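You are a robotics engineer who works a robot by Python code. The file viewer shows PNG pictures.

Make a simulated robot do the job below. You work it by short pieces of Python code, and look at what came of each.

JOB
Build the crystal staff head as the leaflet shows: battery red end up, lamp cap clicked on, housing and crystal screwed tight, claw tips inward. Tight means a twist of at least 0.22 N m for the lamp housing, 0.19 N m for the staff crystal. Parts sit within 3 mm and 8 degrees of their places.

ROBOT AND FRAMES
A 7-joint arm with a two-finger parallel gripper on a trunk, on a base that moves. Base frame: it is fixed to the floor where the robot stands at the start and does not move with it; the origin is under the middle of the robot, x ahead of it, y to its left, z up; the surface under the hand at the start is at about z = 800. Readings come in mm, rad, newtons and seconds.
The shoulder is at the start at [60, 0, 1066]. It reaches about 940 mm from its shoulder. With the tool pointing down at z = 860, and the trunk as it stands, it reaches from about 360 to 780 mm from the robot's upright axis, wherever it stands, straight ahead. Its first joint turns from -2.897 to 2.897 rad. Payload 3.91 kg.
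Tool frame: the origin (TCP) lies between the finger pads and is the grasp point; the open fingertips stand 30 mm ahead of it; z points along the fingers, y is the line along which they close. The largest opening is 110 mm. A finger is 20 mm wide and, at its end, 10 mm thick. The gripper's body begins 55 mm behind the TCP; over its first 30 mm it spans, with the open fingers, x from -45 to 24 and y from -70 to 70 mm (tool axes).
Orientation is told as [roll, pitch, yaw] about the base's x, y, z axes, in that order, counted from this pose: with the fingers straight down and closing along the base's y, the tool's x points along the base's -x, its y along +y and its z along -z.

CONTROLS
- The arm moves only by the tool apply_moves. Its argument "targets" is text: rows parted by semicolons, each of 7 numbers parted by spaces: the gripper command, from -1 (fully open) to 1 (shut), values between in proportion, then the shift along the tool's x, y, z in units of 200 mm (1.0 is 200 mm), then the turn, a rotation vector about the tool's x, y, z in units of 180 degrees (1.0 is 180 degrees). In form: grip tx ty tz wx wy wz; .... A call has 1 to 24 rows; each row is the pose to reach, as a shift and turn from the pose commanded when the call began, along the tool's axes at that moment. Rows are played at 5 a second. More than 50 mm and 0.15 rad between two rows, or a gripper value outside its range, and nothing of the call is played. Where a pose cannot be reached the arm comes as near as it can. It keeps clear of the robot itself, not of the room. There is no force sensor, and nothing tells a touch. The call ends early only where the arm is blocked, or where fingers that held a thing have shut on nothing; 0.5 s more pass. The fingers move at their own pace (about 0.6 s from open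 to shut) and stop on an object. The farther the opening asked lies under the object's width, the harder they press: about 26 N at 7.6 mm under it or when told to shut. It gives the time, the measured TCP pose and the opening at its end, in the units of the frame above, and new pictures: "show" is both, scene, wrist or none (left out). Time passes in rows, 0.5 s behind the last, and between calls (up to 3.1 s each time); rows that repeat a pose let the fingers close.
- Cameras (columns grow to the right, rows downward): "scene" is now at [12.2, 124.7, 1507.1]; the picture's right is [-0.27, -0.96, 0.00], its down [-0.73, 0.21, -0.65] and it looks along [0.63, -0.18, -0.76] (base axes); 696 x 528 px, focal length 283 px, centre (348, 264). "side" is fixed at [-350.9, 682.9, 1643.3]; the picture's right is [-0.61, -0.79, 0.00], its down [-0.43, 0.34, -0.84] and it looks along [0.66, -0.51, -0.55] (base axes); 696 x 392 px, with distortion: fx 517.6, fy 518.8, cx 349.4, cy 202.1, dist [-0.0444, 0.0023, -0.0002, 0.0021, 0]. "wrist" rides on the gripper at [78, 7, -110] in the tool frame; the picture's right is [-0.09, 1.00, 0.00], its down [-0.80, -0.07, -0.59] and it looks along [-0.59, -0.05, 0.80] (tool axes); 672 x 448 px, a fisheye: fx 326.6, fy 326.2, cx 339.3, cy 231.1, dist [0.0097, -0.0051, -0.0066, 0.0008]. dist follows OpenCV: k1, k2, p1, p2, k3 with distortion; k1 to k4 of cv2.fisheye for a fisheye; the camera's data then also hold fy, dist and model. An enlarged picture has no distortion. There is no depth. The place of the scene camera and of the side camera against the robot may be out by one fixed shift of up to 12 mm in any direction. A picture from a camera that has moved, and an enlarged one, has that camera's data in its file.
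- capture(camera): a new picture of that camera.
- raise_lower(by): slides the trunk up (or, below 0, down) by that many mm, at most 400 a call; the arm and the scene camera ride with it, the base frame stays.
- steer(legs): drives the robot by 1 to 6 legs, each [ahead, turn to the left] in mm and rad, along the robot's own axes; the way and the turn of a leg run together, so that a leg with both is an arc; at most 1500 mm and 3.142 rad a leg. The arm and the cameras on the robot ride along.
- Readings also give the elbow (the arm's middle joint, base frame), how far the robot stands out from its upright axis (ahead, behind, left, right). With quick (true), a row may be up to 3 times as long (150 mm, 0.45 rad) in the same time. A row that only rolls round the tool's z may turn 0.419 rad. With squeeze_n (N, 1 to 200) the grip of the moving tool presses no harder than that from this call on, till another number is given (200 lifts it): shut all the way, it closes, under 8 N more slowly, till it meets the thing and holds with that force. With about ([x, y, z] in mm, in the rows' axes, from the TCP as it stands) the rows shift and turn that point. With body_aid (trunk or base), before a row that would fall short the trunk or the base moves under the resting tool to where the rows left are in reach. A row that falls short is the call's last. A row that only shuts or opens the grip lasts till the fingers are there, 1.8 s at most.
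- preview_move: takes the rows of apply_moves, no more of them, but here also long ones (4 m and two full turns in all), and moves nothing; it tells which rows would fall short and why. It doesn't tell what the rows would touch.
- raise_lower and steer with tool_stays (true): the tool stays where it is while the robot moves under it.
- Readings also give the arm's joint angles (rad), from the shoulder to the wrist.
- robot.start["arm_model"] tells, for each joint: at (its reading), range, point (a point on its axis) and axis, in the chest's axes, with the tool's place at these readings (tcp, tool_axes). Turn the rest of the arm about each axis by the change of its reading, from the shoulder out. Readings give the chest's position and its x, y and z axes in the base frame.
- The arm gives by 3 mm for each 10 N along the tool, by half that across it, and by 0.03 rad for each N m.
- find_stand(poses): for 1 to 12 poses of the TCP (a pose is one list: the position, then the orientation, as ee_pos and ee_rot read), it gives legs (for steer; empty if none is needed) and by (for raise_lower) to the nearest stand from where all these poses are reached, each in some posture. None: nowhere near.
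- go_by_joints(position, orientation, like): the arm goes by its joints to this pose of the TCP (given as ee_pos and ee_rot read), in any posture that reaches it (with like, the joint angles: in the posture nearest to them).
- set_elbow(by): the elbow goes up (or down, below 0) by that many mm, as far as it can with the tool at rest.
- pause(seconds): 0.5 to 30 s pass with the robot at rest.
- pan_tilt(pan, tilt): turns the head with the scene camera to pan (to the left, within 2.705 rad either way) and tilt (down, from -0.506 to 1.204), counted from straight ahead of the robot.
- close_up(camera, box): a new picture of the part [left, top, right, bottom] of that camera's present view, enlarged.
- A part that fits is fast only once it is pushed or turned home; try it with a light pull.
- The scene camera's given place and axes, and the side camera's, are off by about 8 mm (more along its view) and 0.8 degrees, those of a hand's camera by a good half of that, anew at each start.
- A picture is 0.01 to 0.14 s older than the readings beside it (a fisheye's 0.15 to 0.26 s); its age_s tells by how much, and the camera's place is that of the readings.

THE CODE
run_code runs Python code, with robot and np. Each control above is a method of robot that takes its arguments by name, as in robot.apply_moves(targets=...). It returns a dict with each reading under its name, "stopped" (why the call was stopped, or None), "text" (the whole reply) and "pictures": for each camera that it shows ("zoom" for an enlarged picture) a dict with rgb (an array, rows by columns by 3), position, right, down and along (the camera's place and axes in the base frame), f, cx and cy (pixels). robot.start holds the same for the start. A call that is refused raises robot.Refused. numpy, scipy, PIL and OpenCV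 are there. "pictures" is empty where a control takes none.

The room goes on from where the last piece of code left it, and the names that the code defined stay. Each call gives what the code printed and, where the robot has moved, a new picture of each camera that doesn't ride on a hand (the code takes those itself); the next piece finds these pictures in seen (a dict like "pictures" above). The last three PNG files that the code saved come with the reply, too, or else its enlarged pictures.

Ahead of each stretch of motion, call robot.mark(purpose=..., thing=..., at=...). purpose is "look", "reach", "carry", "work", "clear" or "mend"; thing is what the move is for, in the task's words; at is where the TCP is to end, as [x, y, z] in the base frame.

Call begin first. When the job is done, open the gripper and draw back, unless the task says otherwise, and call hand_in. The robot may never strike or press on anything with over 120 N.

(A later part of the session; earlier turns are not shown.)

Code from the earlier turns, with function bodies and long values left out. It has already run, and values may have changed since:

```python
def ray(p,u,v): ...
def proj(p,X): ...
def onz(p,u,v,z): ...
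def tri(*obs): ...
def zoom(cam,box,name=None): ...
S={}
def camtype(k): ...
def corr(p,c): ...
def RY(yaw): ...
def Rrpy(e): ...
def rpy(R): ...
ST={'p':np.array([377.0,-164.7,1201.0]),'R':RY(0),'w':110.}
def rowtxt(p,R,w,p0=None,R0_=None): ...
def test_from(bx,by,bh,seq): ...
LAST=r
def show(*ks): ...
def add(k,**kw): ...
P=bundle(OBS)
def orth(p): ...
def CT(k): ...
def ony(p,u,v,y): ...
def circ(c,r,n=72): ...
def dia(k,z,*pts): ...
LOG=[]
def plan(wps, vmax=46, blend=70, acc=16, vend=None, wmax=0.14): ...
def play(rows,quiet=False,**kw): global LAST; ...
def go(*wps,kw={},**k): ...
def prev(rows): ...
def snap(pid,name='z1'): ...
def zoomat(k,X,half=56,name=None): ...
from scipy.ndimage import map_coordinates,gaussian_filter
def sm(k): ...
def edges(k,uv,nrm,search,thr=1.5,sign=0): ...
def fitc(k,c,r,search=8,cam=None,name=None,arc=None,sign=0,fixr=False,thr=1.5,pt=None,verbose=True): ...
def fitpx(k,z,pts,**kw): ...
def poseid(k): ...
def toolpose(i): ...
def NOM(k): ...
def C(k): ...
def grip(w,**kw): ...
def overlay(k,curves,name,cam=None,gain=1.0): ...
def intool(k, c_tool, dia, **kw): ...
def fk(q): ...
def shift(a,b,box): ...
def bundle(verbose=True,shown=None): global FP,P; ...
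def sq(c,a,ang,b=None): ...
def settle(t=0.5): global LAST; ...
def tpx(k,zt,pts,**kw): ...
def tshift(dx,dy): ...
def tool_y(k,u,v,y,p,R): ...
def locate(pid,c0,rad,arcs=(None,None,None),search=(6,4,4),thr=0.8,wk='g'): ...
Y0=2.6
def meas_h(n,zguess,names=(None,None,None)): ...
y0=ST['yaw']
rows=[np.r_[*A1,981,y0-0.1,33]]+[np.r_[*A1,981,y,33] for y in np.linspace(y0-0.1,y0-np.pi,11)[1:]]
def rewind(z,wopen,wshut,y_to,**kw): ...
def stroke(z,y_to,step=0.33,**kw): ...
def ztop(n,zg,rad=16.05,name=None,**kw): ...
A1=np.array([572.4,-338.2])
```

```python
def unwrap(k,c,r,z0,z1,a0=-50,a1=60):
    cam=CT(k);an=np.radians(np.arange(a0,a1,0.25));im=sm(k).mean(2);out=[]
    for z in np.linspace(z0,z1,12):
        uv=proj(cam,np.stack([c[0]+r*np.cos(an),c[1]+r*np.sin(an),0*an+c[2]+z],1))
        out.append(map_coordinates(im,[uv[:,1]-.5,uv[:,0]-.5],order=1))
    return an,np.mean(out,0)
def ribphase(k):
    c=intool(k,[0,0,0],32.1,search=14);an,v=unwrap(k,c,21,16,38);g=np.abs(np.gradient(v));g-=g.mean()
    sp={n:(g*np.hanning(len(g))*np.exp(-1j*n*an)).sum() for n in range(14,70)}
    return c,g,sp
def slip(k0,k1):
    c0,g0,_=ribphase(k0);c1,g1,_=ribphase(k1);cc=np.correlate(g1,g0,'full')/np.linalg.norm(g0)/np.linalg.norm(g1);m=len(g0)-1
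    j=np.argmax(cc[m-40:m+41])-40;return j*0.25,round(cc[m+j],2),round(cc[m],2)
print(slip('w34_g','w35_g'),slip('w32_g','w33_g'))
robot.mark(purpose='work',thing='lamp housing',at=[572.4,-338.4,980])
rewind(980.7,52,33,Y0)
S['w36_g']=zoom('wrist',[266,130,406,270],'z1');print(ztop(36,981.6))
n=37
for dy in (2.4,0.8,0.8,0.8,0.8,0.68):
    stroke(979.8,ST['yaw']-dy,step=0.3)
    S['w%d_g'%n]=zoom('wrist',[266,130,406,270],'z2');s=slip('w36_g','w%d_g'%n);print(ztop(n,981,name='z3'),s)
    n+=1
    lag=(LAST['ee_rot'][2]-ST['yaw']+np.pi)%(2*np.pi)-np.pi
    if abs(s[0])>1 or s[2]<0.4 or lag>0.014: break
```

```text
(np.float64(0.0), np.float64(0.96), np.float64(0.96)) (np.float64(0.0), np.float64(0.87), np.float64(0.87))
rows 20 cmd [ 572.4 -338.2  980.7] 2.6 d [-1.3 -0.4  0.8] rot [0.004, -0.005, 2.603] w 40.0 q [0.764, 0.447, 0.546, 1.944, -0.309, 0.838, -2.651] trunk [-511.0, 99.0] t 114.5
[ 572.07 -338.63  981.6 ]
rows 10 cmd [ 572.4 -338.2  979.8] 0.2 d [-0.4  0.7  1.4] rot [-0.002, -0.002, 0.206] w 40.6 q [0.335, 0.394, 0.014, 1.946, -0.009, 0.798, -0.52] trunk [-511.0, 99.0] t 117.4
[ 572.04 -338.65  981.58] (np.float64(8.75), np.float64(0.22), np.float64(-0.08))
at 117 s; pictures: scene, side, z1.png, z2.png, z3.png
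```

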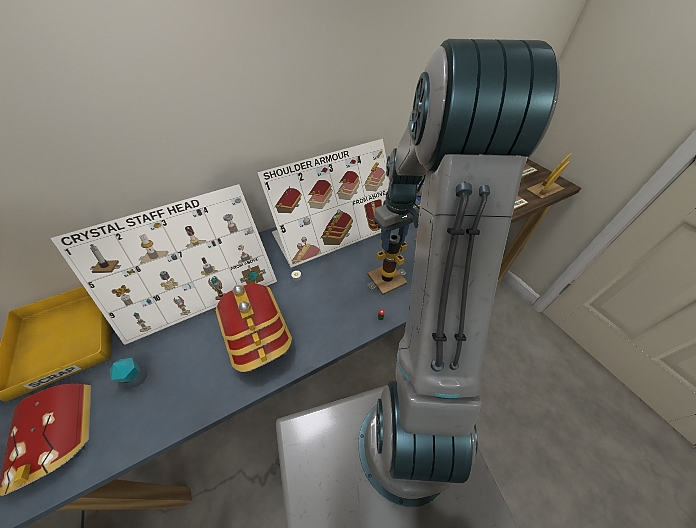

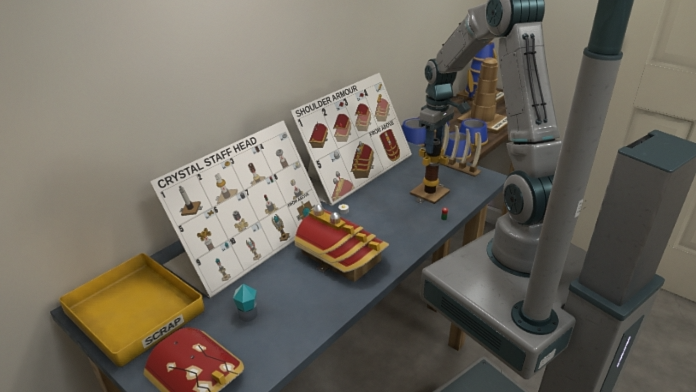

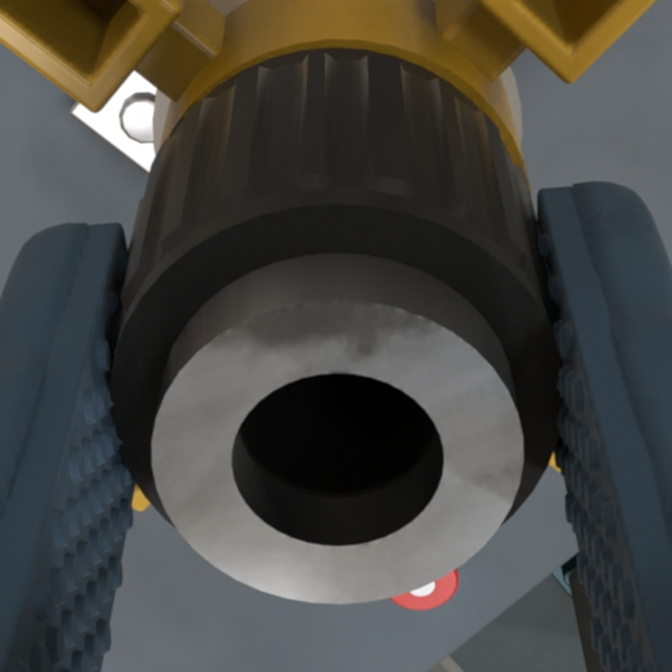

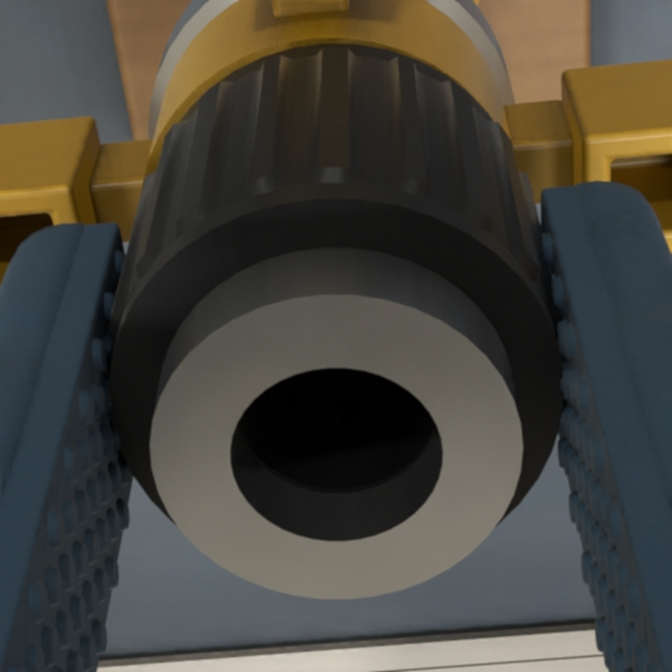

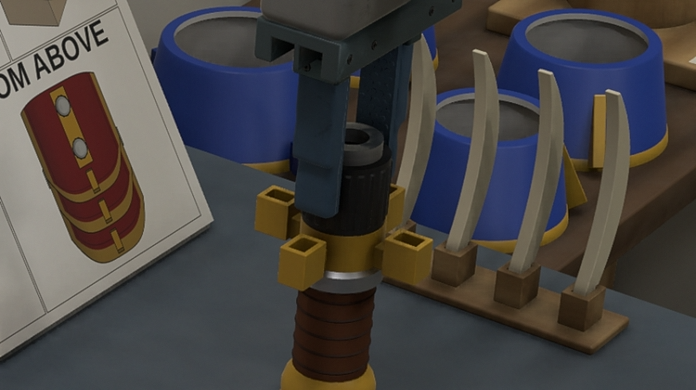

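```python
y0=ST['yaw']
play([np.r_[*A1,980,y0-d,33] for d in (0.02,0.08,0.16,0.24,0.30)],squeeze_n=21)
snap('w38',None);S['w38_g']=zoom('wrist',[266,130,406,270],'z1');print(ztop(38,981.5,name='z2'),slip('w37_g','w38_g'))
print('lag',LAST['ee_rot'][2]-ST['yaw'],rpy(fk(LAST['joint angles'])[1])[2]-ST['yaw'])
for c,y,r in LOG[-12:]:
    print(round(y,3),round((r['ee_rot'][2]-y+np.pi)%(2*np.pi)-np.pi,4),round((rpy(fk(r['joint angles'])[1])[2]-y+np.pi)%(2*np.pi)-np.pi,4))
```

```text
rows 5 cmd [ 572.4 -338.2  980. ] -0.1 d [-0.5  0.5  0.7] rot [-0.001, -0.004, -0.089] w 40.3 q [0.283, 0.393, -0.049, 1.95, 0.028, 0.794, -0.258] trunk [-511.0, 99.0] t 118.8
w38 cam-derived d [-0.4 -0.4  0.6] [-0.001 -0.005 -0.086]
[ 572.11 -338.59  981.6 ] (np.float64(1.75), np.float64(0.25), np.float64(0.05))
lag 0.010999999999999815 0.011802794266400851
2.6 -0.004 -0.0011
2.6 -0.004 -0.0038
2.6 -0.001 -0.0031
-0.542 0.0046 0.005
-3.683 0.006 0.0006
2.6 -0.003 -0.0033
-3.683 -0.007 -0.0066
2.6 0.002 0.0026
-3.683 -0.005 -0.0045
2.6 0.003 0.0014
0.2 0.006 0.0058
-0.1 0.011 0.0118
at 119 s; pictures: scene, side, z1.png, z2.png
```

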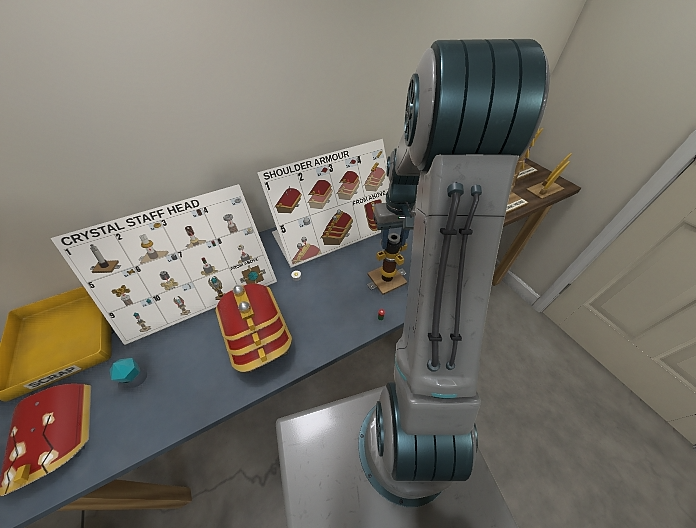

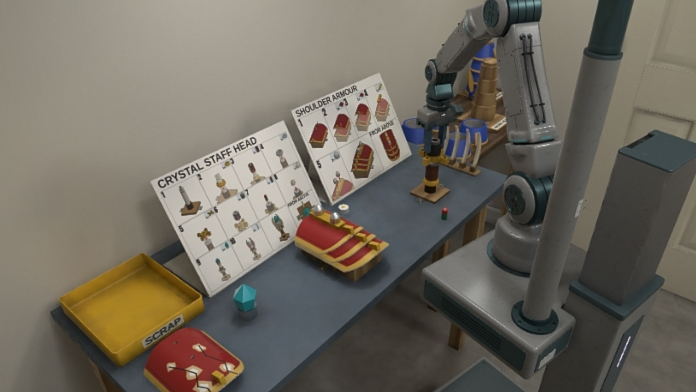

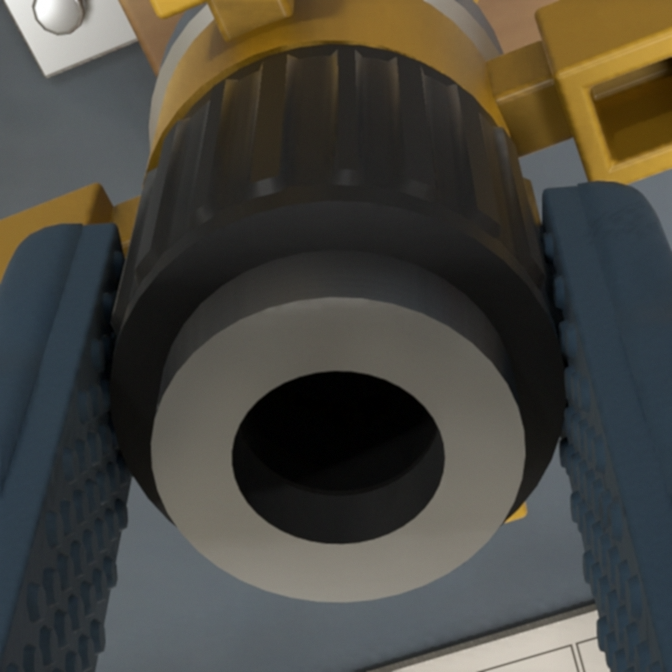

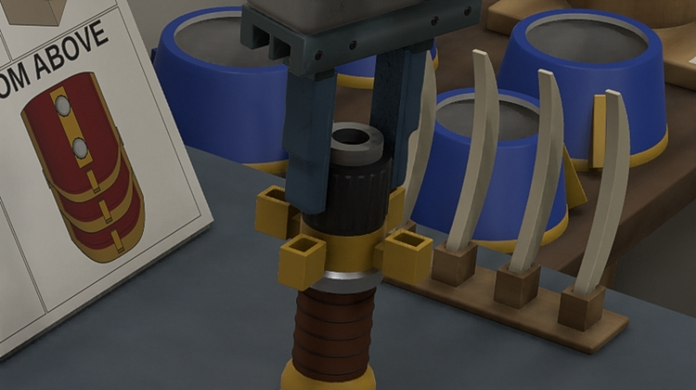

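```python
b=P['bat'];print(b)
robot.mark(purpose='clear',thing='lamp housing',at=[*A1,1035])
grip(54)
robot.mark(purpose='reach',thing='battery',at=[*b[:2],853])
g=b[:2]+[0.4,0]
rows=plan([((*A1,1045),-0.1,54),((*g,1020),-0.3,38),((*g,853),-0.3,36)],blend=30,vend=6);prev(rows)
play(rows)
snap('w39',None);S['w39_g']=zoom('wrist',[280,120,392,232],'z1');zoomat('sd39_b',b,58,'z2')
```

```text
[ 448.862 -272.235  833.875]
rows 1 cmd [ 572.4 -338.2  980. ] -0.1 d [-1.3  0.2 -0.5] rot [-0.002, 0.002, -0.1] w 54.5 q [0.281, 0.394, -0.052, 1.948, 0.028, 0.799, -0.246] trunk [-511.0, 99.0] t 119.4
12 every row is in reach
rows 12 cmd [ 449.26 -272.24  853.  ] -0.3 d [ 0.6  0.1 -2.6] rot [-0.003, 0.006, -0.299] w 36.6 q [0.22, 0.468, -0.031, 2.44, 0.049, 0.236, 0.005] trunk [-511.0, 99.0] t 122.2
w39 cam-derived d [-0.1 -0.8 -1.5] [-0.003  0.002 -0.297]
at 122 s; pictures: scene, side, z1.png, z2.png
```

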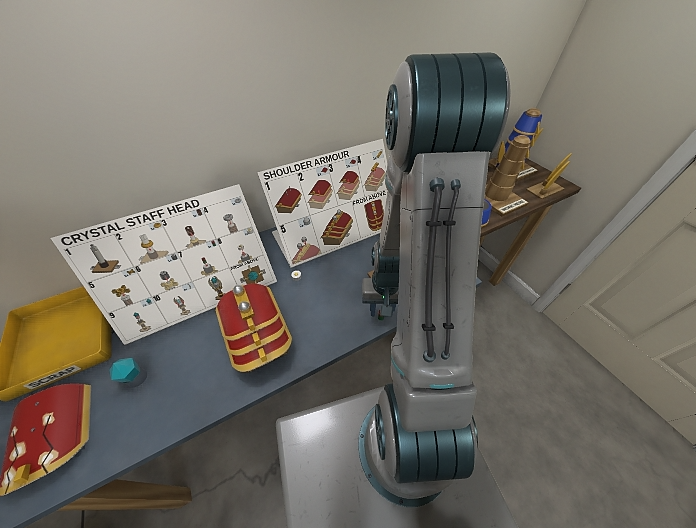

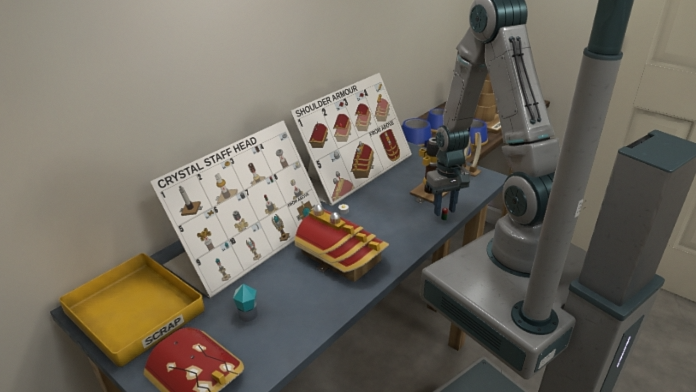

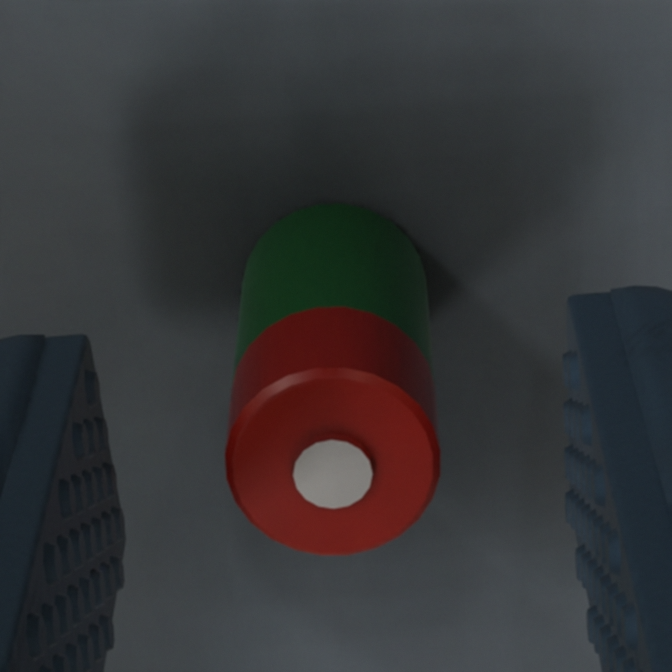

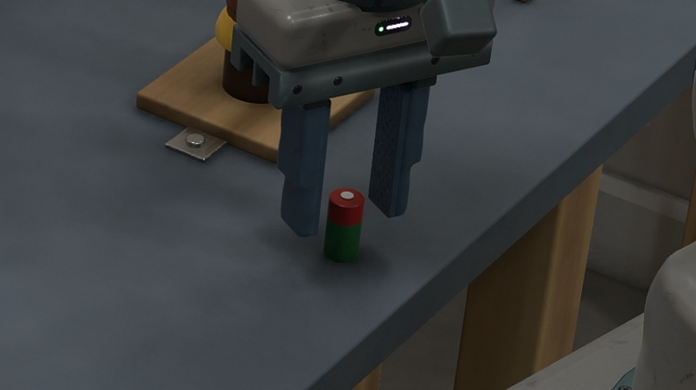

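```python
grip(11,squeeze_n=14)
assert LAST['gripper_width']>13
snap('w40',None);S['w40_g']=zoom('wrist',[280,120,392,232])
zt=toolpose('w40')[0][2]-833.9
cn,r=tpx('w40_g',zt,[(294,474),(373,474),(333,440),(333,508)],search=10)
robot.mark(purpose='carry',thing='battery',at=[572.1,-338.6,1013])
AX=np.array([572.15,-338.62]);YB=-0.55
A1=AX+[0.6,0.3]-(RY(YB)@[cn[0],cn[1],0])[:2]
rows=plan([((*g,1065),-0.35,11),((*A1,1070),YB,11),((*A1,1036),YB,11)],blend=30,vend=6)
play(rows);settle()
snap('w41',None);S['w41_g']=zoom('wrist',[276,105,396,225],'z1');zoomat('sd41_s',[571,-339,980],58,'z2');zoomat('sc41_s',[571,-339,980],58,'z3')
```

```text
rows 1 cmd [ 449.26 -272.24  853.  ] -0.3 d [ 0.7  0.2 -2.6] rot [-0.003, 0.006, -0.299] w 15.9 q [0.218, 0.469, -0.031, 2.44, 0.049, 0.236, 0.005] trunk [-511.0, 99.0] t 123.5
w40 cam-derived d [ 0.1 -0.7 -1.6] [-0.003  0.002 -0.297]
w40_g None c [ 1.31  0.1  17.  ] dia 6.08 n 180 mad 0.019 px [336.1 486.8]
rows 13 cmd [ 573.82 -339.1  1036.  ] -0.55 d [-2.7 -1.6  0.1] rot [-0.001, -0.002, -0.55] w 15.9 q [0.225, 0.314, -0.126, 1.888, 0.049, 0.941, 0.178] trunk [-511.0, 99.0] t 126.5
settled d [-2.7 -1.7 -0.2] rot [0.0, 0.0, -0.547] w 15.9 q [0.225, 0.314, -0.126, 1.888, 0.049, 0.941, 0.178] t 127.0
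w41 cam-derived d [-2.7 -1.2  0.4] [ 0.001 -0.    -0.548]
at 127 s; pictures: scene, side, z1.png, z2.png, z3.png
```

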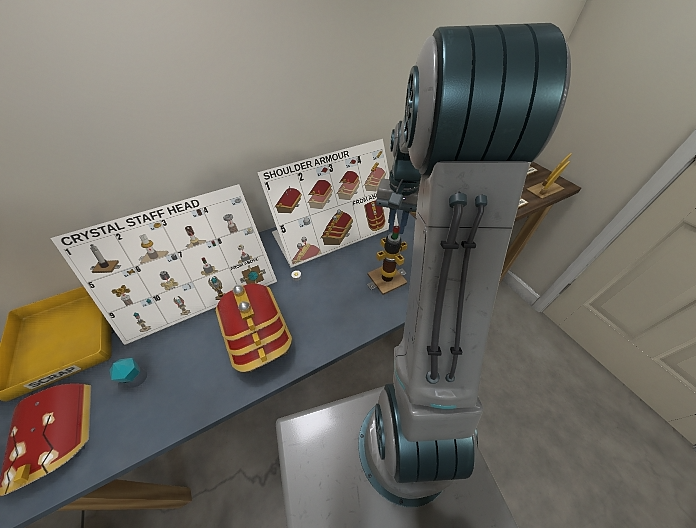

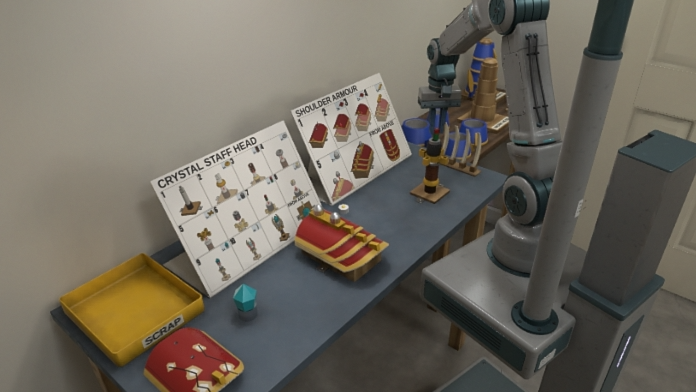

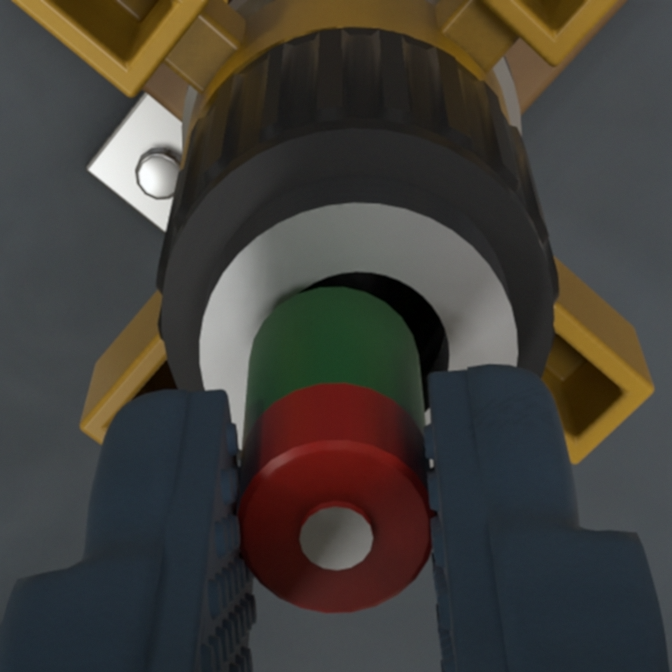

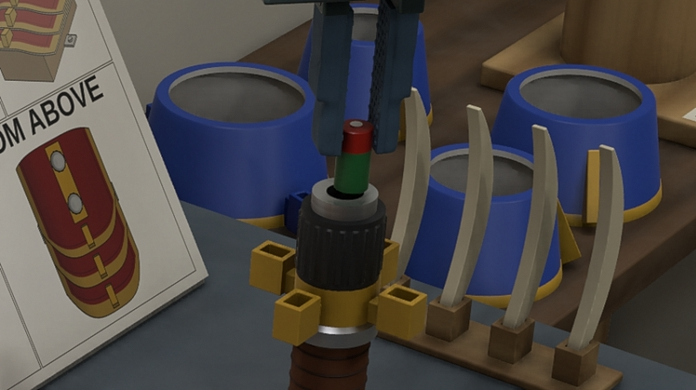

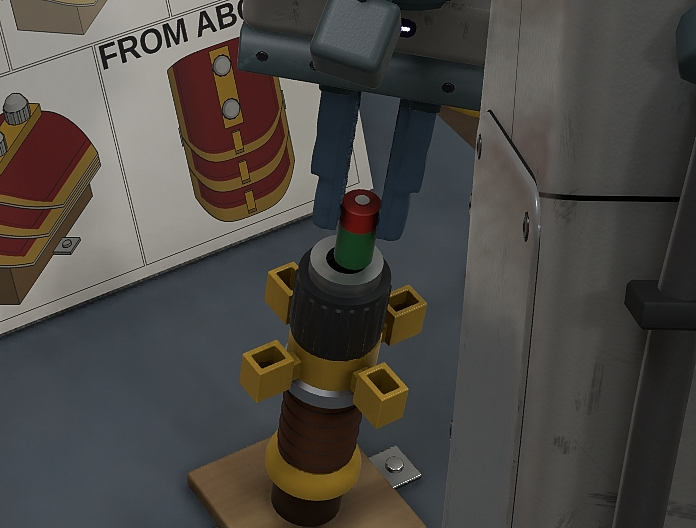

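```python
ch=intool('w41_g',[0.2,2.3,54.5],32.1,search=10,arc=[(0,190)],sign=-1);print(ch)
cb,r=fitc('w41_g',[1.3,0.1,50.5],8.25,6,cam=CT('w41_g'),arc=[(20,160)],fixr=True)
ch2,r=fitc('w41_g',[ch[0],ch[1],54.5],16.05,6,cam=CT('w41_g'),arc=[(0,190)],fixr=True,sign=-1)
d=(ch[:2]+ch2[:2])/2-(cb[:2]+cn[:2])/2;print(d)
A1=tshift(*d)
play([np.r_[*A1,z,YB,11] for z in (1034.5,1033.5)]);settle()
snap('w42',None);S['w42_g']=zoom('wrist',[276,105,396,225],'z1');zoomat('sd42_s',[571,-339,980],58,'z2')
print(intool('w42_g',[1.3,0.1,52],32.1,search=12,arc=[(0,190)],sign=-1))
```

```text
[ 0.087  2.216 53.91 ]
w41_g None c [ 1.12 -0.14 50.5 ] dia 16.5 n 68 mad 0.026 px [334.5 365.7]
w41_g None c [-0.11  2.2  54.5 ] dia 32.1 n 95 mad 0.024 px [358.7 357.9]
[-1.232  2.225]
rows 2 cmd [ 576.03 -337.84 1033.5 ] -0.55 d [-0.3 -0.9 -0.3] rot [0.001, -0.001, -0.549] w 15.9 q [0.222, 0.323, -0.124, 1.88, 0.049, 0.941, 0.183] trunk [-511.0, 99.0] t 127.6
settled d [-0.4 -0.6 -0.7] rot [0.0, -0.002, -0.547] w 15.9 q [0.22, 0.323, -0.124, 1.88, 0.049, 0.939, 0.183] t 128.1
w42 cam-derived d [-0.8  0.1 -0.2] [ 0.001  0.001 -0.547]
[ 2.376 -1.147 52.207]
at 128 s; pictures: scene, side, z1.png, z2.png
```

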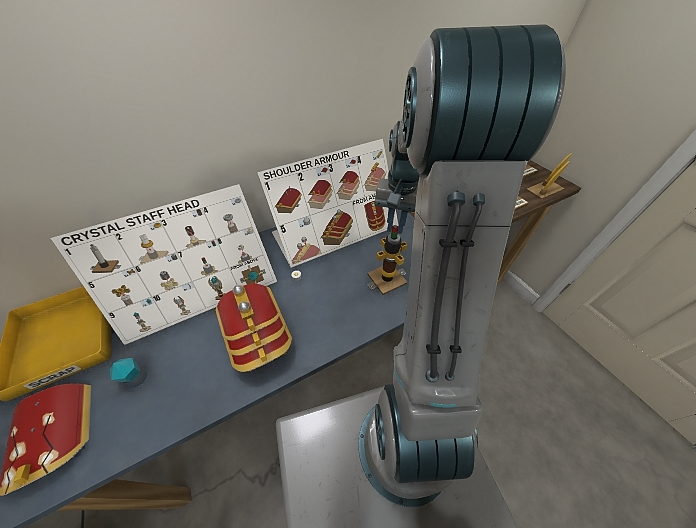

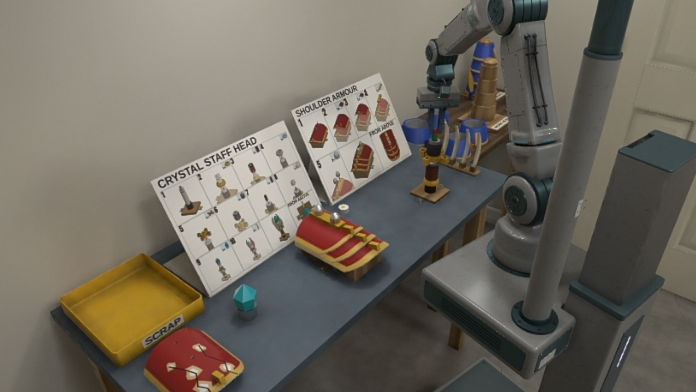

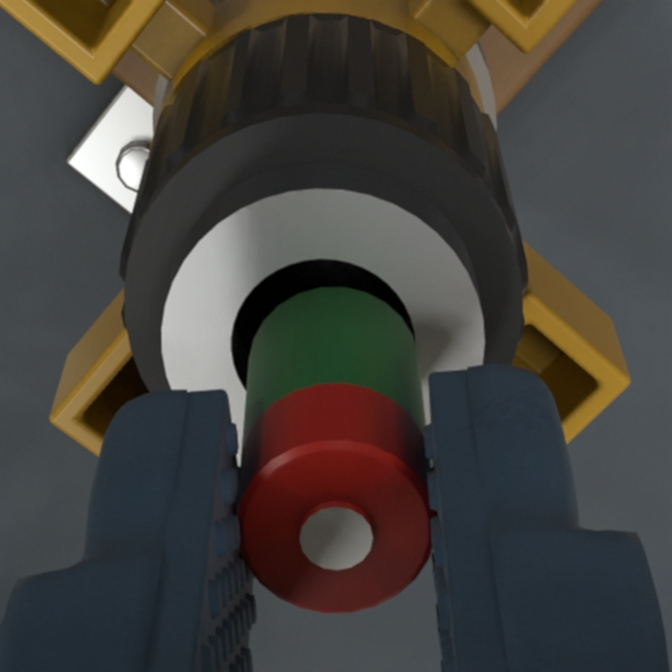

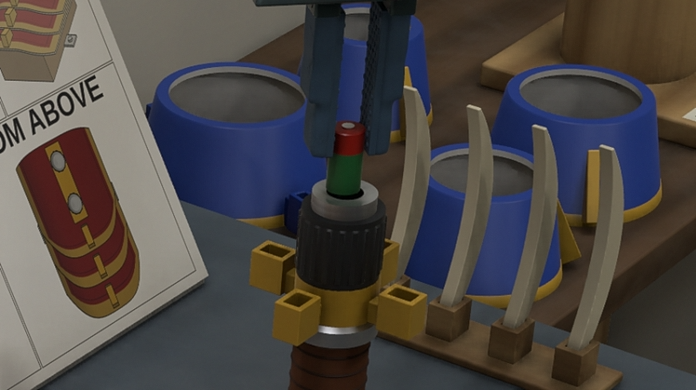

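```python
A1=tshift(1.1,-1.0)
play([np.r_[*A1,z,YB,11] for z in (1033,1031.5,1029,1027)])
S['w43_g']=zoom('wrist',[276,105,396,225],'z1');zoomat('sd43_s',[571,-339,980],58,'z2')
print(intool('w43_g',[1.3,0.1,46],32.1,search=12,arc=[(10,180)],sign=-1))
fitc('w43_g',cn,3.04,8,cam=CT('w43_g'))
```

```text
rows 4 cmd [ 574.57 -338.12 1027.  ] -0.55 d [-1.6  0.6 -1. ] rot [0.0, -0.002, -0.547] w 15.9 q [0.22, 0.328, -0.124, 1.895, 0.051, 0.92, 0.183] trunk [-511.0, 99.0] t 129.3
[ 0.446 -0.993 47.034]
w43_g None c [ 1.3   0.09 17.  ] dia 6.08 n 180 mad 0.021 px [336.2 538.9]
at 129 s; pictures: scene, side, z1.png, z2.png
```

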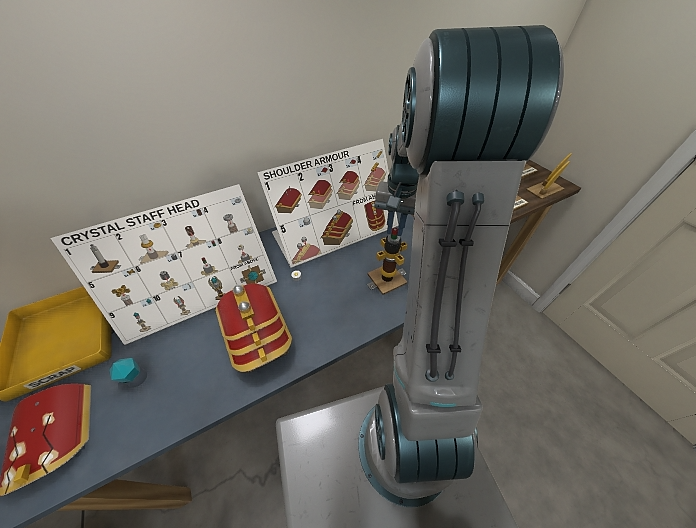

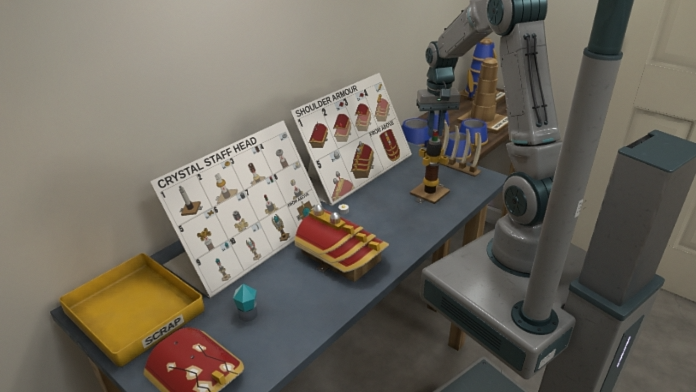

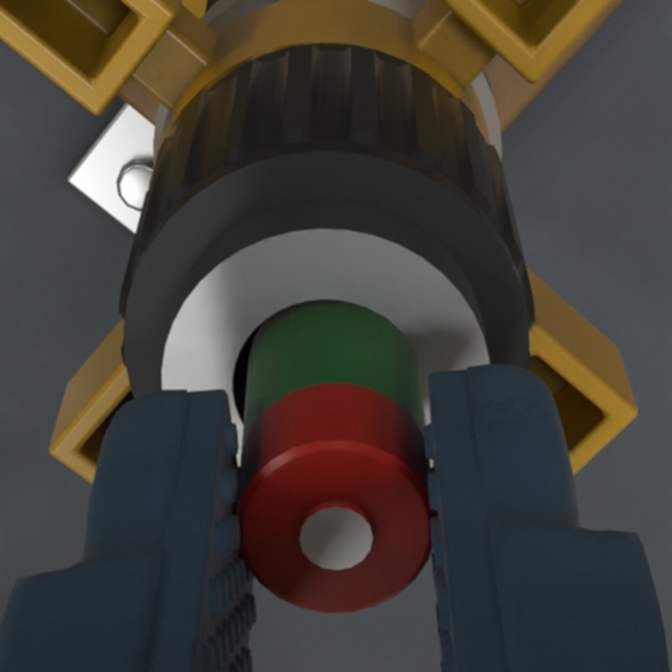

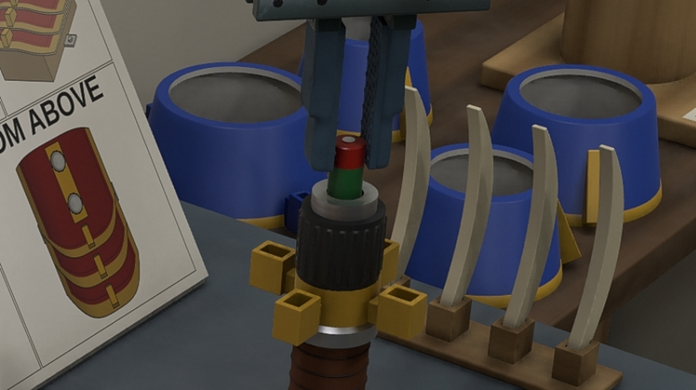

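```python
A1=tshift(-0.3,-0.7)
play([np.r_[*A1,z,YB,11] for z in (1024,1019,1015,1013)])
zoomat('sd44_s',[571,-339,980],58)
robot.mark(purpose='clear',thing='battery',at=[*A1,1050])
grip(40)
snap('w45',None);S['w45_g']=zoom('wrist',[276,105,396,225],'z1');zoomat('sd45_s',[571,-339,980],58,'z2');zoomat('sc45_s',[571,-339,980],58,'z3')
```

```text
rows 4 cmd [ 574.46 -338.87 1013.  ] -0.55 d [-1.2 -0.9  0.3] rot [0.0, 0.0, -0.547] w 15.9 q [0.223, 0.349, -0.122, 1.908, 0.054, 0.887, 0.176] trunk [-511.0, 99.0] t 130.3
rows 1 cmd [ 574.46 -338.87 1013.  ] -0.55 d [-1.1 -0.9  0.2] rot [0.0, 0.0, -0.547] w 40.3 q [0.223, 0.351, -0.122, 1.906, 0.054, 0.887, 0.176] trunk [-511.0, 99.0] t 130.9
w45 cam-derived d [-1.2 -0.8  0.3] [-0.     0.002 -0.547]
at 131 s; pictures: scene, side, z1.png, z2.png, z3.png
```

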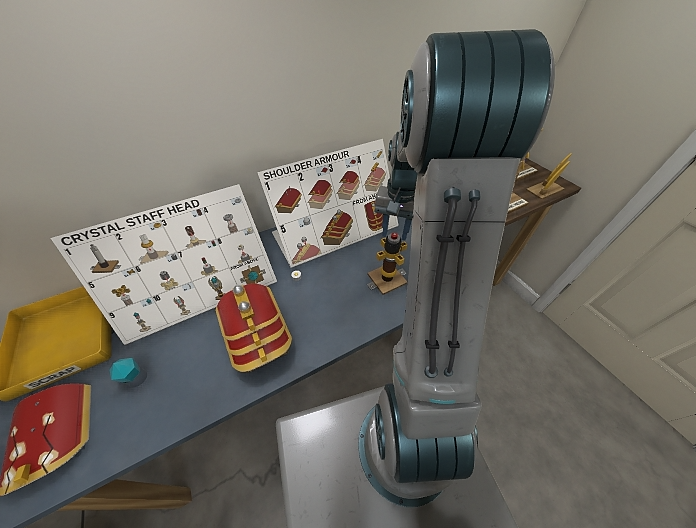

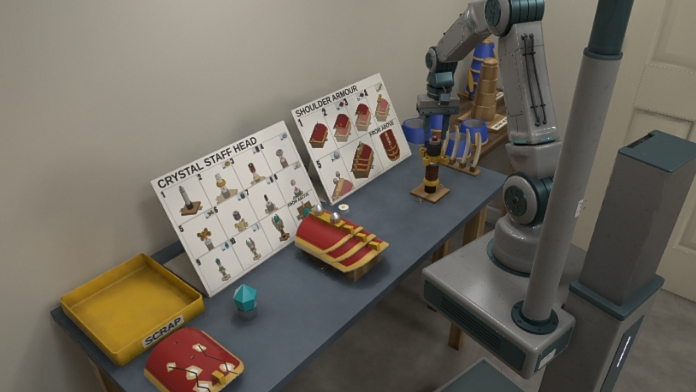

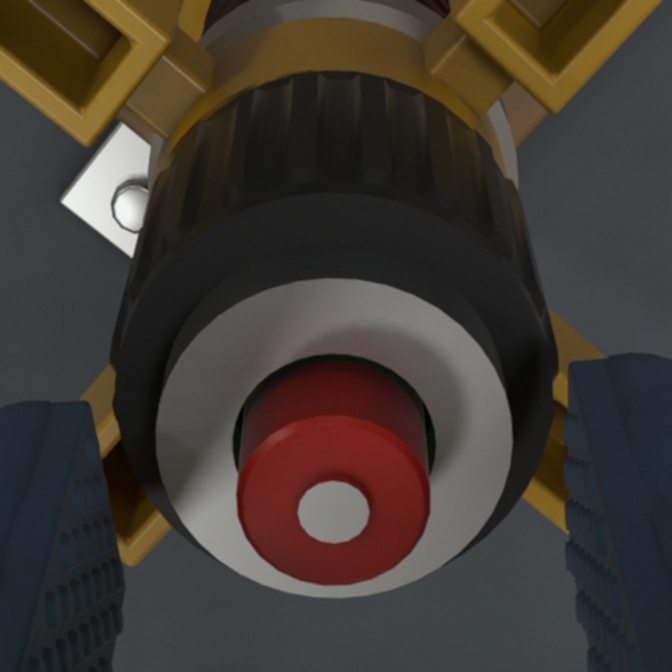

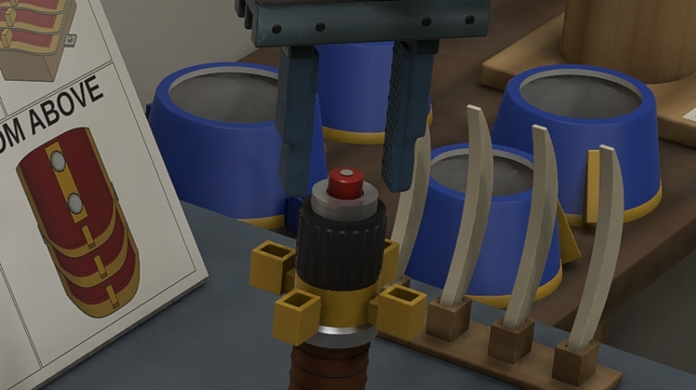

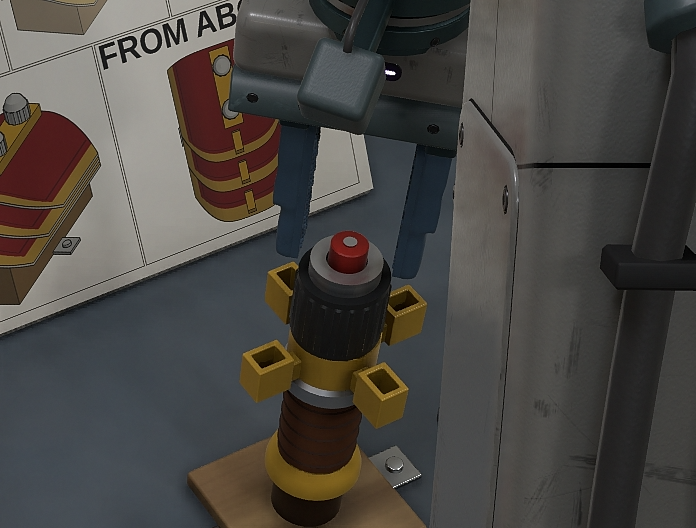

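```python
c,r=fitpx('w45_g',992.5,[(298,512),(370,512),(334,480),(334,544)],search=4)
print('nub',tri((C('w45_g'),*proj(C('w45_g'),c)[0]),(C('sd45_s'),346.5,173),(C('sc45_s'),350,241.5)))
b=P['led'];print(b)
robot.mark(purpose='reach',thing='lamp cap',at=[*b[:2],833.5])
g=b[:2]+[0.4,0]
rows=plan([((*A1,1062),-0.5,42),((*(g+[-3,0]),1010),0.215,46),((*g,835),0.215,46)],blend=40,vend=6);prev(rows);print(rows[:6].round())
play(rows)
snap('w46','z3');S['w46_g']=zoom('wrist',[280,130,392,242],'z1');zoomat('sd46_b',b,58,'z2')
```

```text
w45_g None c [ 571.84 -338.97  992.5 ] dia 6.04 n 180 mad 0.021 px [333.6 512.5]
nub (array([ 572.7  , -339.219,  991.412]), [0.36, 0.22, 0.42])
[657.563 -69.531 815.865]
15 every row is in reach
[[ 574. -339. 1029.   -1.   41.]
 [ 578. -327. 1055.   -0.   42.]
 [ 591. -285. 1052.   -0.   43.]
 [ 603. -242. 1043.   -0.   43.]
 [ 616. -199. 1035.   -0.   44.]
 [ 629. -157. 1027.   -0.   45.]]
rows 15 cmd [657.96 -69.53 835.  ] 0.215 d [-0.6 -0.9  1.1] rot [-0.004, 0.003, 0.216] w 45.9 q [-0.164, 0.808, 0.094, 1.709, -0.119, 0.634, 0.112] trunk [-511.0, 99.0] t 134.3
w46 cam-derived d [-0.6 -1.   0.7] [-0.003  0.004  0.216]
at 134 s; pictures: scene, side, z3.png, z1.png, z2.png
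```

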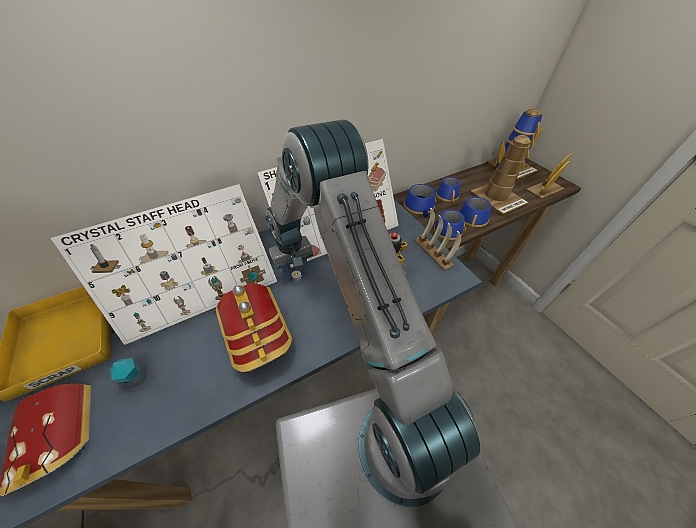

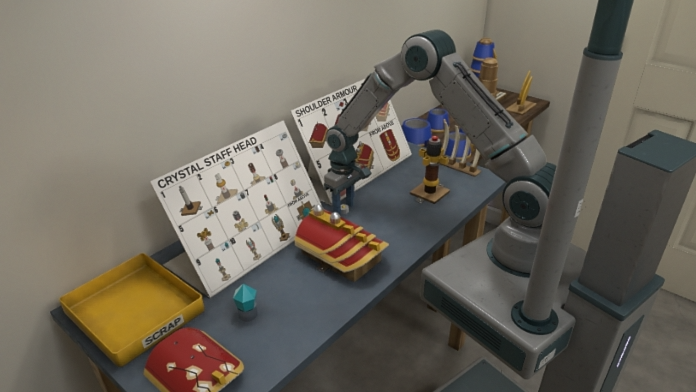

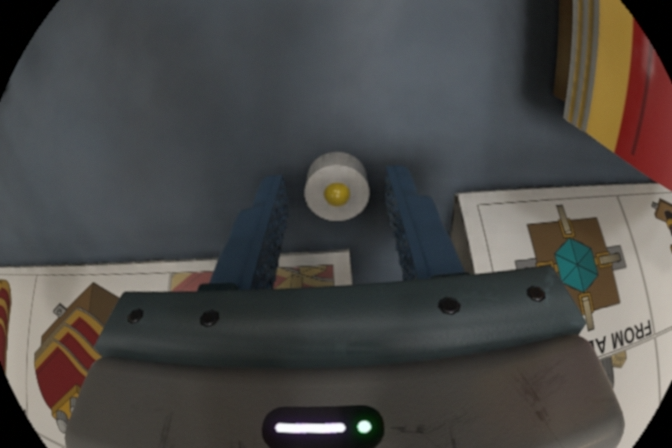

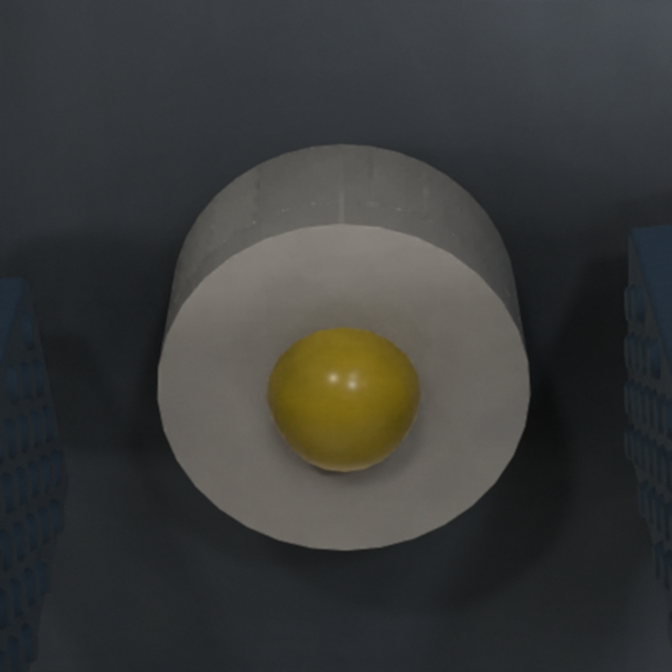

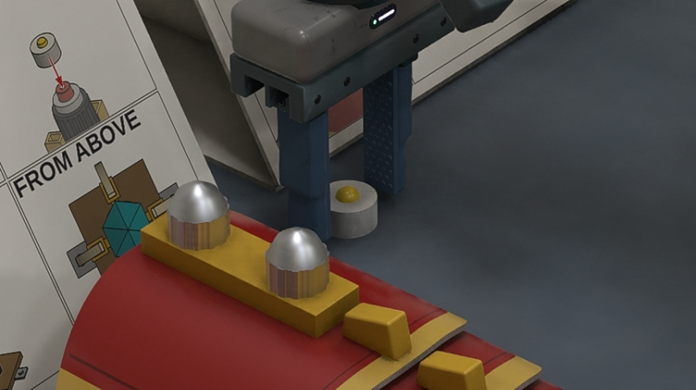

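```python
obs=[];
for k in ['w0_hub','w1_hub','w7_hub','sc_hub','sd_hub']:
    c,r=fitc(k,P['led']-[0,0,1.8],14.5,4,sign=-1);obs.append((C(k),*proj(C(k),c)[0]))
ct,res=tri(*obs);print(ct,res)
ds=[2*fitc(k,ct,14.5,4,sign=-1,verbose=False)[1] for k in ['w0_hub','w1_hub','w7_hub','sc_hub','sd_hub']];print(ds)
c=intool('w46_g',[0,0.6,23],29.0,search=14,sign=-1);print(c)
for H in (12,13,14,15): fitc('w46_g',c+[0,0,H],14.5,8,cam=CT('w46_g'),arc=[(40,140)],fixr=True)
g=tshift(c[0],c[1])
play([np.r_[*g,832,0.215,38],np.r_[*g,832,0.215,21]],squeeze_n=24)
assert LAST['gripper_width']>25
S['w47_g']=zoom('wrist',[280,130,392,242]);c=intool('w47_g',[0,0,19],29.0,search=16,sign=-1);print(c)
robot.mark(purpose='carry',thing='lamp cap',at=[572.1,-338.6,1014])
YL=0.215
A1=AX+[0.8,0.3]-(RY(YL)@[c[0],c[1],0])[:2]
rows=plan([((*(g+[-8,0]),1010),YL,21),((*A1,1072),YL,21),((*A1,1029),YL,21)],blend=45,vend=6);print(rows[-7:].round())
play(rows);settle()
snap('w48',None);S['w48_g']=zoom('wrist',[276,115,396,235],'z1');zoomat('sd48_s',[571,-339,980],58,'z2');zoomat('sc48_s',[571,-339,980],58,'z3')
```

```text
w0_hub None c [658.46 -69.   814.07] dia 29.33 n 180 mad 0.001 px [339.2 502.1]
w1_hub None c [658.83 -68.66 814.07] dia 29.36 n 180 mad 0.009 px [269.8 568. ]
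w7_hub None c [658.31 -68.41 814.07] dia 29.41 n 180 mad 0.001 px [195.4 526.6]
sc_hub None c [658.41 -69.47 814.07] dia 29.22 n 180 mad 0.002 px [172.8 179.4]
sd_hub None c [658.52 -69.96 814.07] dia 29.21 n 180 mad 0.003 px [140.7 131.6]
[657.884 -69.236 814.89 ] [0.09, 0.42, 0.09, 0.19, 0.26]
[np.float64(29.29198576354847), np.float64(29.290903678406274), np.float64(29.322831614596016), np.float64(29.177375551050652), np.float64(29.17448019236087)]
[ 0.845  0.67  22.131]
w46_g None c [ 0.89 -0.65 34.13] dia 29.0 n 14 mad 0.111 px [327.7 324.8]
w46_g None c [ 1.57  0.75 35.13] dia 29.0 n 47 mad 0.02 px [343.7 310.5]
w46_g None c [ 1.17  0.71 36.13] dia 29.0 n 47 mad 0.021 px [343.7 309.3]
w46_g None c [ 0.76  0.69 37.13] dia 29.0 n 47 mad 0.02 px [343.8 308.1]
rows 2 cmd [656.99 -69.06 832.  ] 0.215 d [ 0.6 -0.5  1.8] rot [0.0, -0.002, 0.212] w 28.1 q [-0.161, 0.806, 0.096, 1.716, -0.117, 0.621, 0.11] trunk [-511.0, 99.0] t 135.4
[ 0.493  0.029 19.667]
[[ 598. -250. 1052.    0.   21.]
 [ 589. -283. 1059.    0.   21.]
 [ 581. -310. 1065.    0.   21.]
 [ 575. -332. 1062.    0.   21.]
 [ 573. -338. 1047.    0.   21.]
 [ 573. -338. 1035.    0.   21.]
 [ 573. -338. 1029.    0.   21.]]
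rows 15 cmd [ 573.44 -338.24 1029.  ] 0.215 d [ 1.2  0.2 -0.5] rot [0.0, 0.0, 0.215] w 28.1 q [0.33, 0.328, 0.009, 1.887, -0.003, 0.925, -0.532] trunk [-511.0, 99.0] t 138.8
settled d [ 1.1  0.3 -0.4] rot [0.0, 0.0, 0.215] w 28.1 q [0.33, 0.328, 0.009, 1.887, -0.003, 0.925, -0.532] t 139.3
w48 cam-derived d [ 1.  -1.3 -0.2] [-0.001  0.002  0.217]
at 139 s; pictures: scene, side, z1.png, z2.png, z3.png
```

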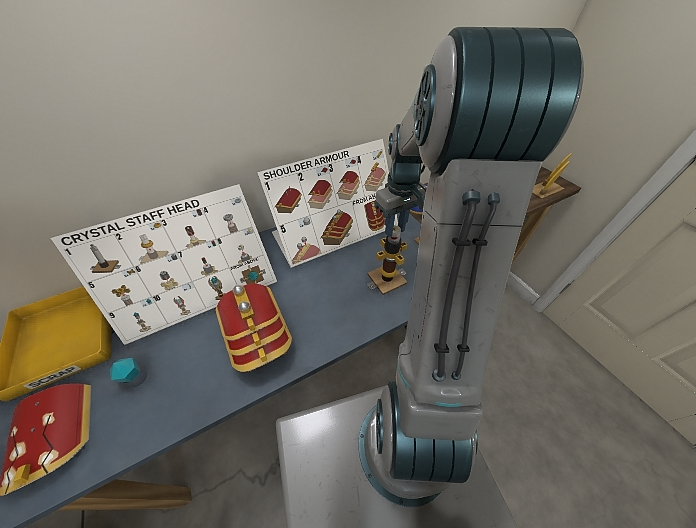

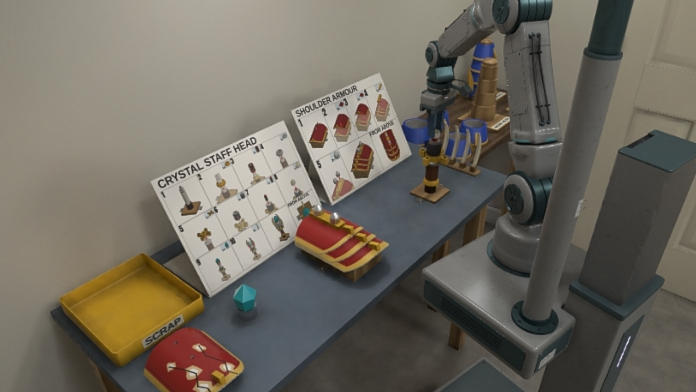

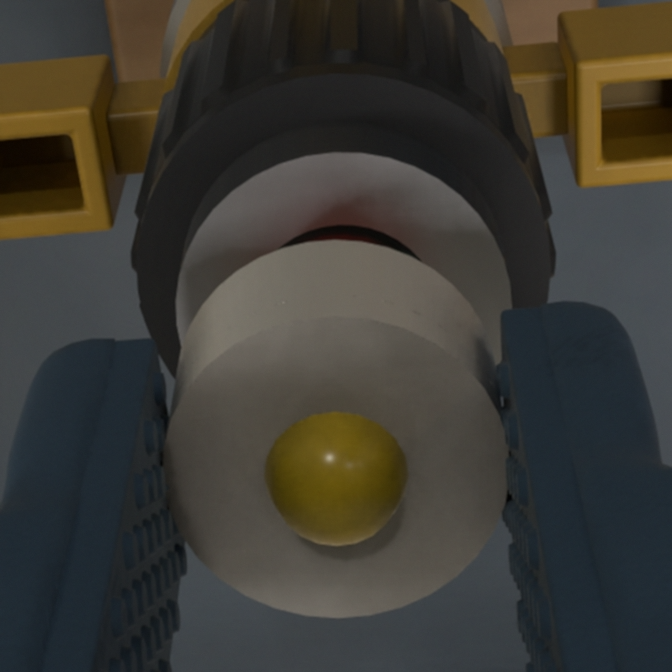

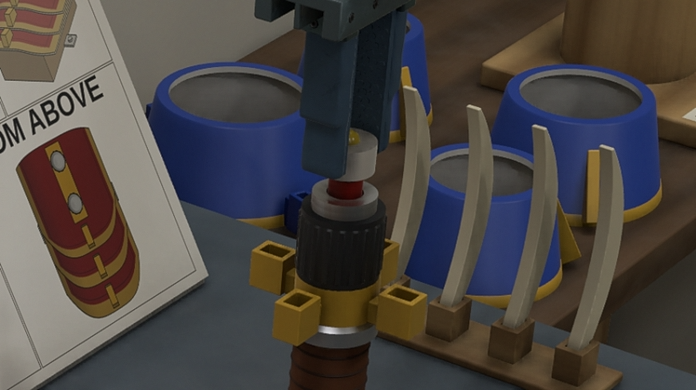

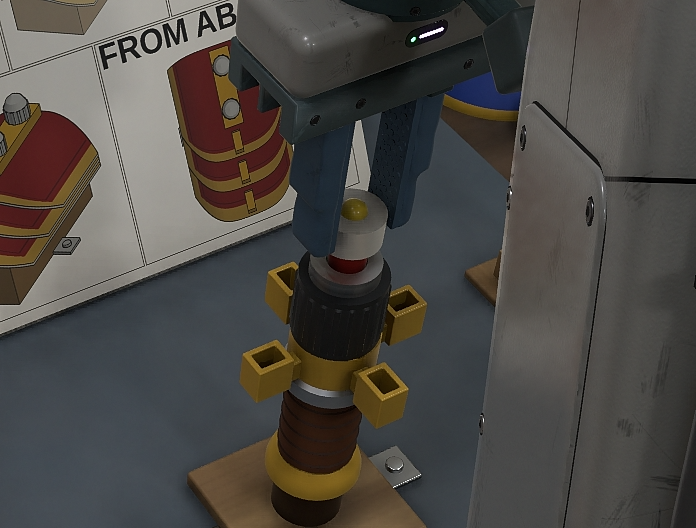

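```python
cc=intool('w48_g',[0.3,0,20.3],29.25,search=6,arc=[(200,340),(20,160)],thr=0.6);print(cc)
ch=intool('w48_g',[2,0.8,47],32.1,search=10,arc=[(0,185)],sign=-1);print(ch)
ch2,r=fitc('w48_g',[ch[0],ch[1],47.1],16.05,6,cam=CT('w48_g'),arc=[(0,185)],fixr=True,sign=-1)
cb,r=fitc('w48_g',cc+[0,0,14.6],14.62,6,cam=CT('w48_g'),arc=[(20,160)],fixr=True)
d=(ch[:2]+ch2[:2])/2-cc[:2];print(d)
A1=tshift(*(d*0.9))
play([np.r_[*A1,z,YL,21] for z in (1028,1027)]);settle()
snap('w49',None);S['w49_g']=zoom('wrist',[276,115,396,235],'z1');zoomat('sd49_s',[571,-339,980],58,'z2');zoomat('sc49_s',[571,-339,980],58,'z3')
print(intool('w49_g',[0.3,0,45],32.1,search=12,arc=[(5,180)],sign=-1))
```

```text
[-0.154  0.002 20.675]
[ 2.009  0.888 46.81 ]
w48_g None c [ 1.91  0.88 47.1 ] dia 32.1 n 92 mad 0.021 px [343.9 315.6]
w48_g None c [ 0.04  0.04 35.27] dia 29.24 n 67 mad 0.023 px [336.9 392. ]
[2.113 0.881]
rows 2 cmd [ 571.41 -337.87 1027.  ] 0.215 d [-0.8 -0.4 -0.5] rot [0.0, 0.0, 0.215] w 28.1 q [0.33, 0.325, 0.007, 1.899, -0.003, 0.916, -0.534] trunk [-511.0, 99.0] t 140.0
settled d [-0.7 -0.4 -0.4] rot [0.0, 0.0, 0.215] w 28.1 q [0.33, 0.325, 0.007, 1.899, -0.003, 0.916, -0.534] t 140.5
w49 cam-derived d [-0.8  0.3 -1.1] [ 0.001 -0.     0.214]
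[-0.546 -0.163 45.096]
at 141 s; pictures: scene, side, z1.png, z2.png, z3.png
```

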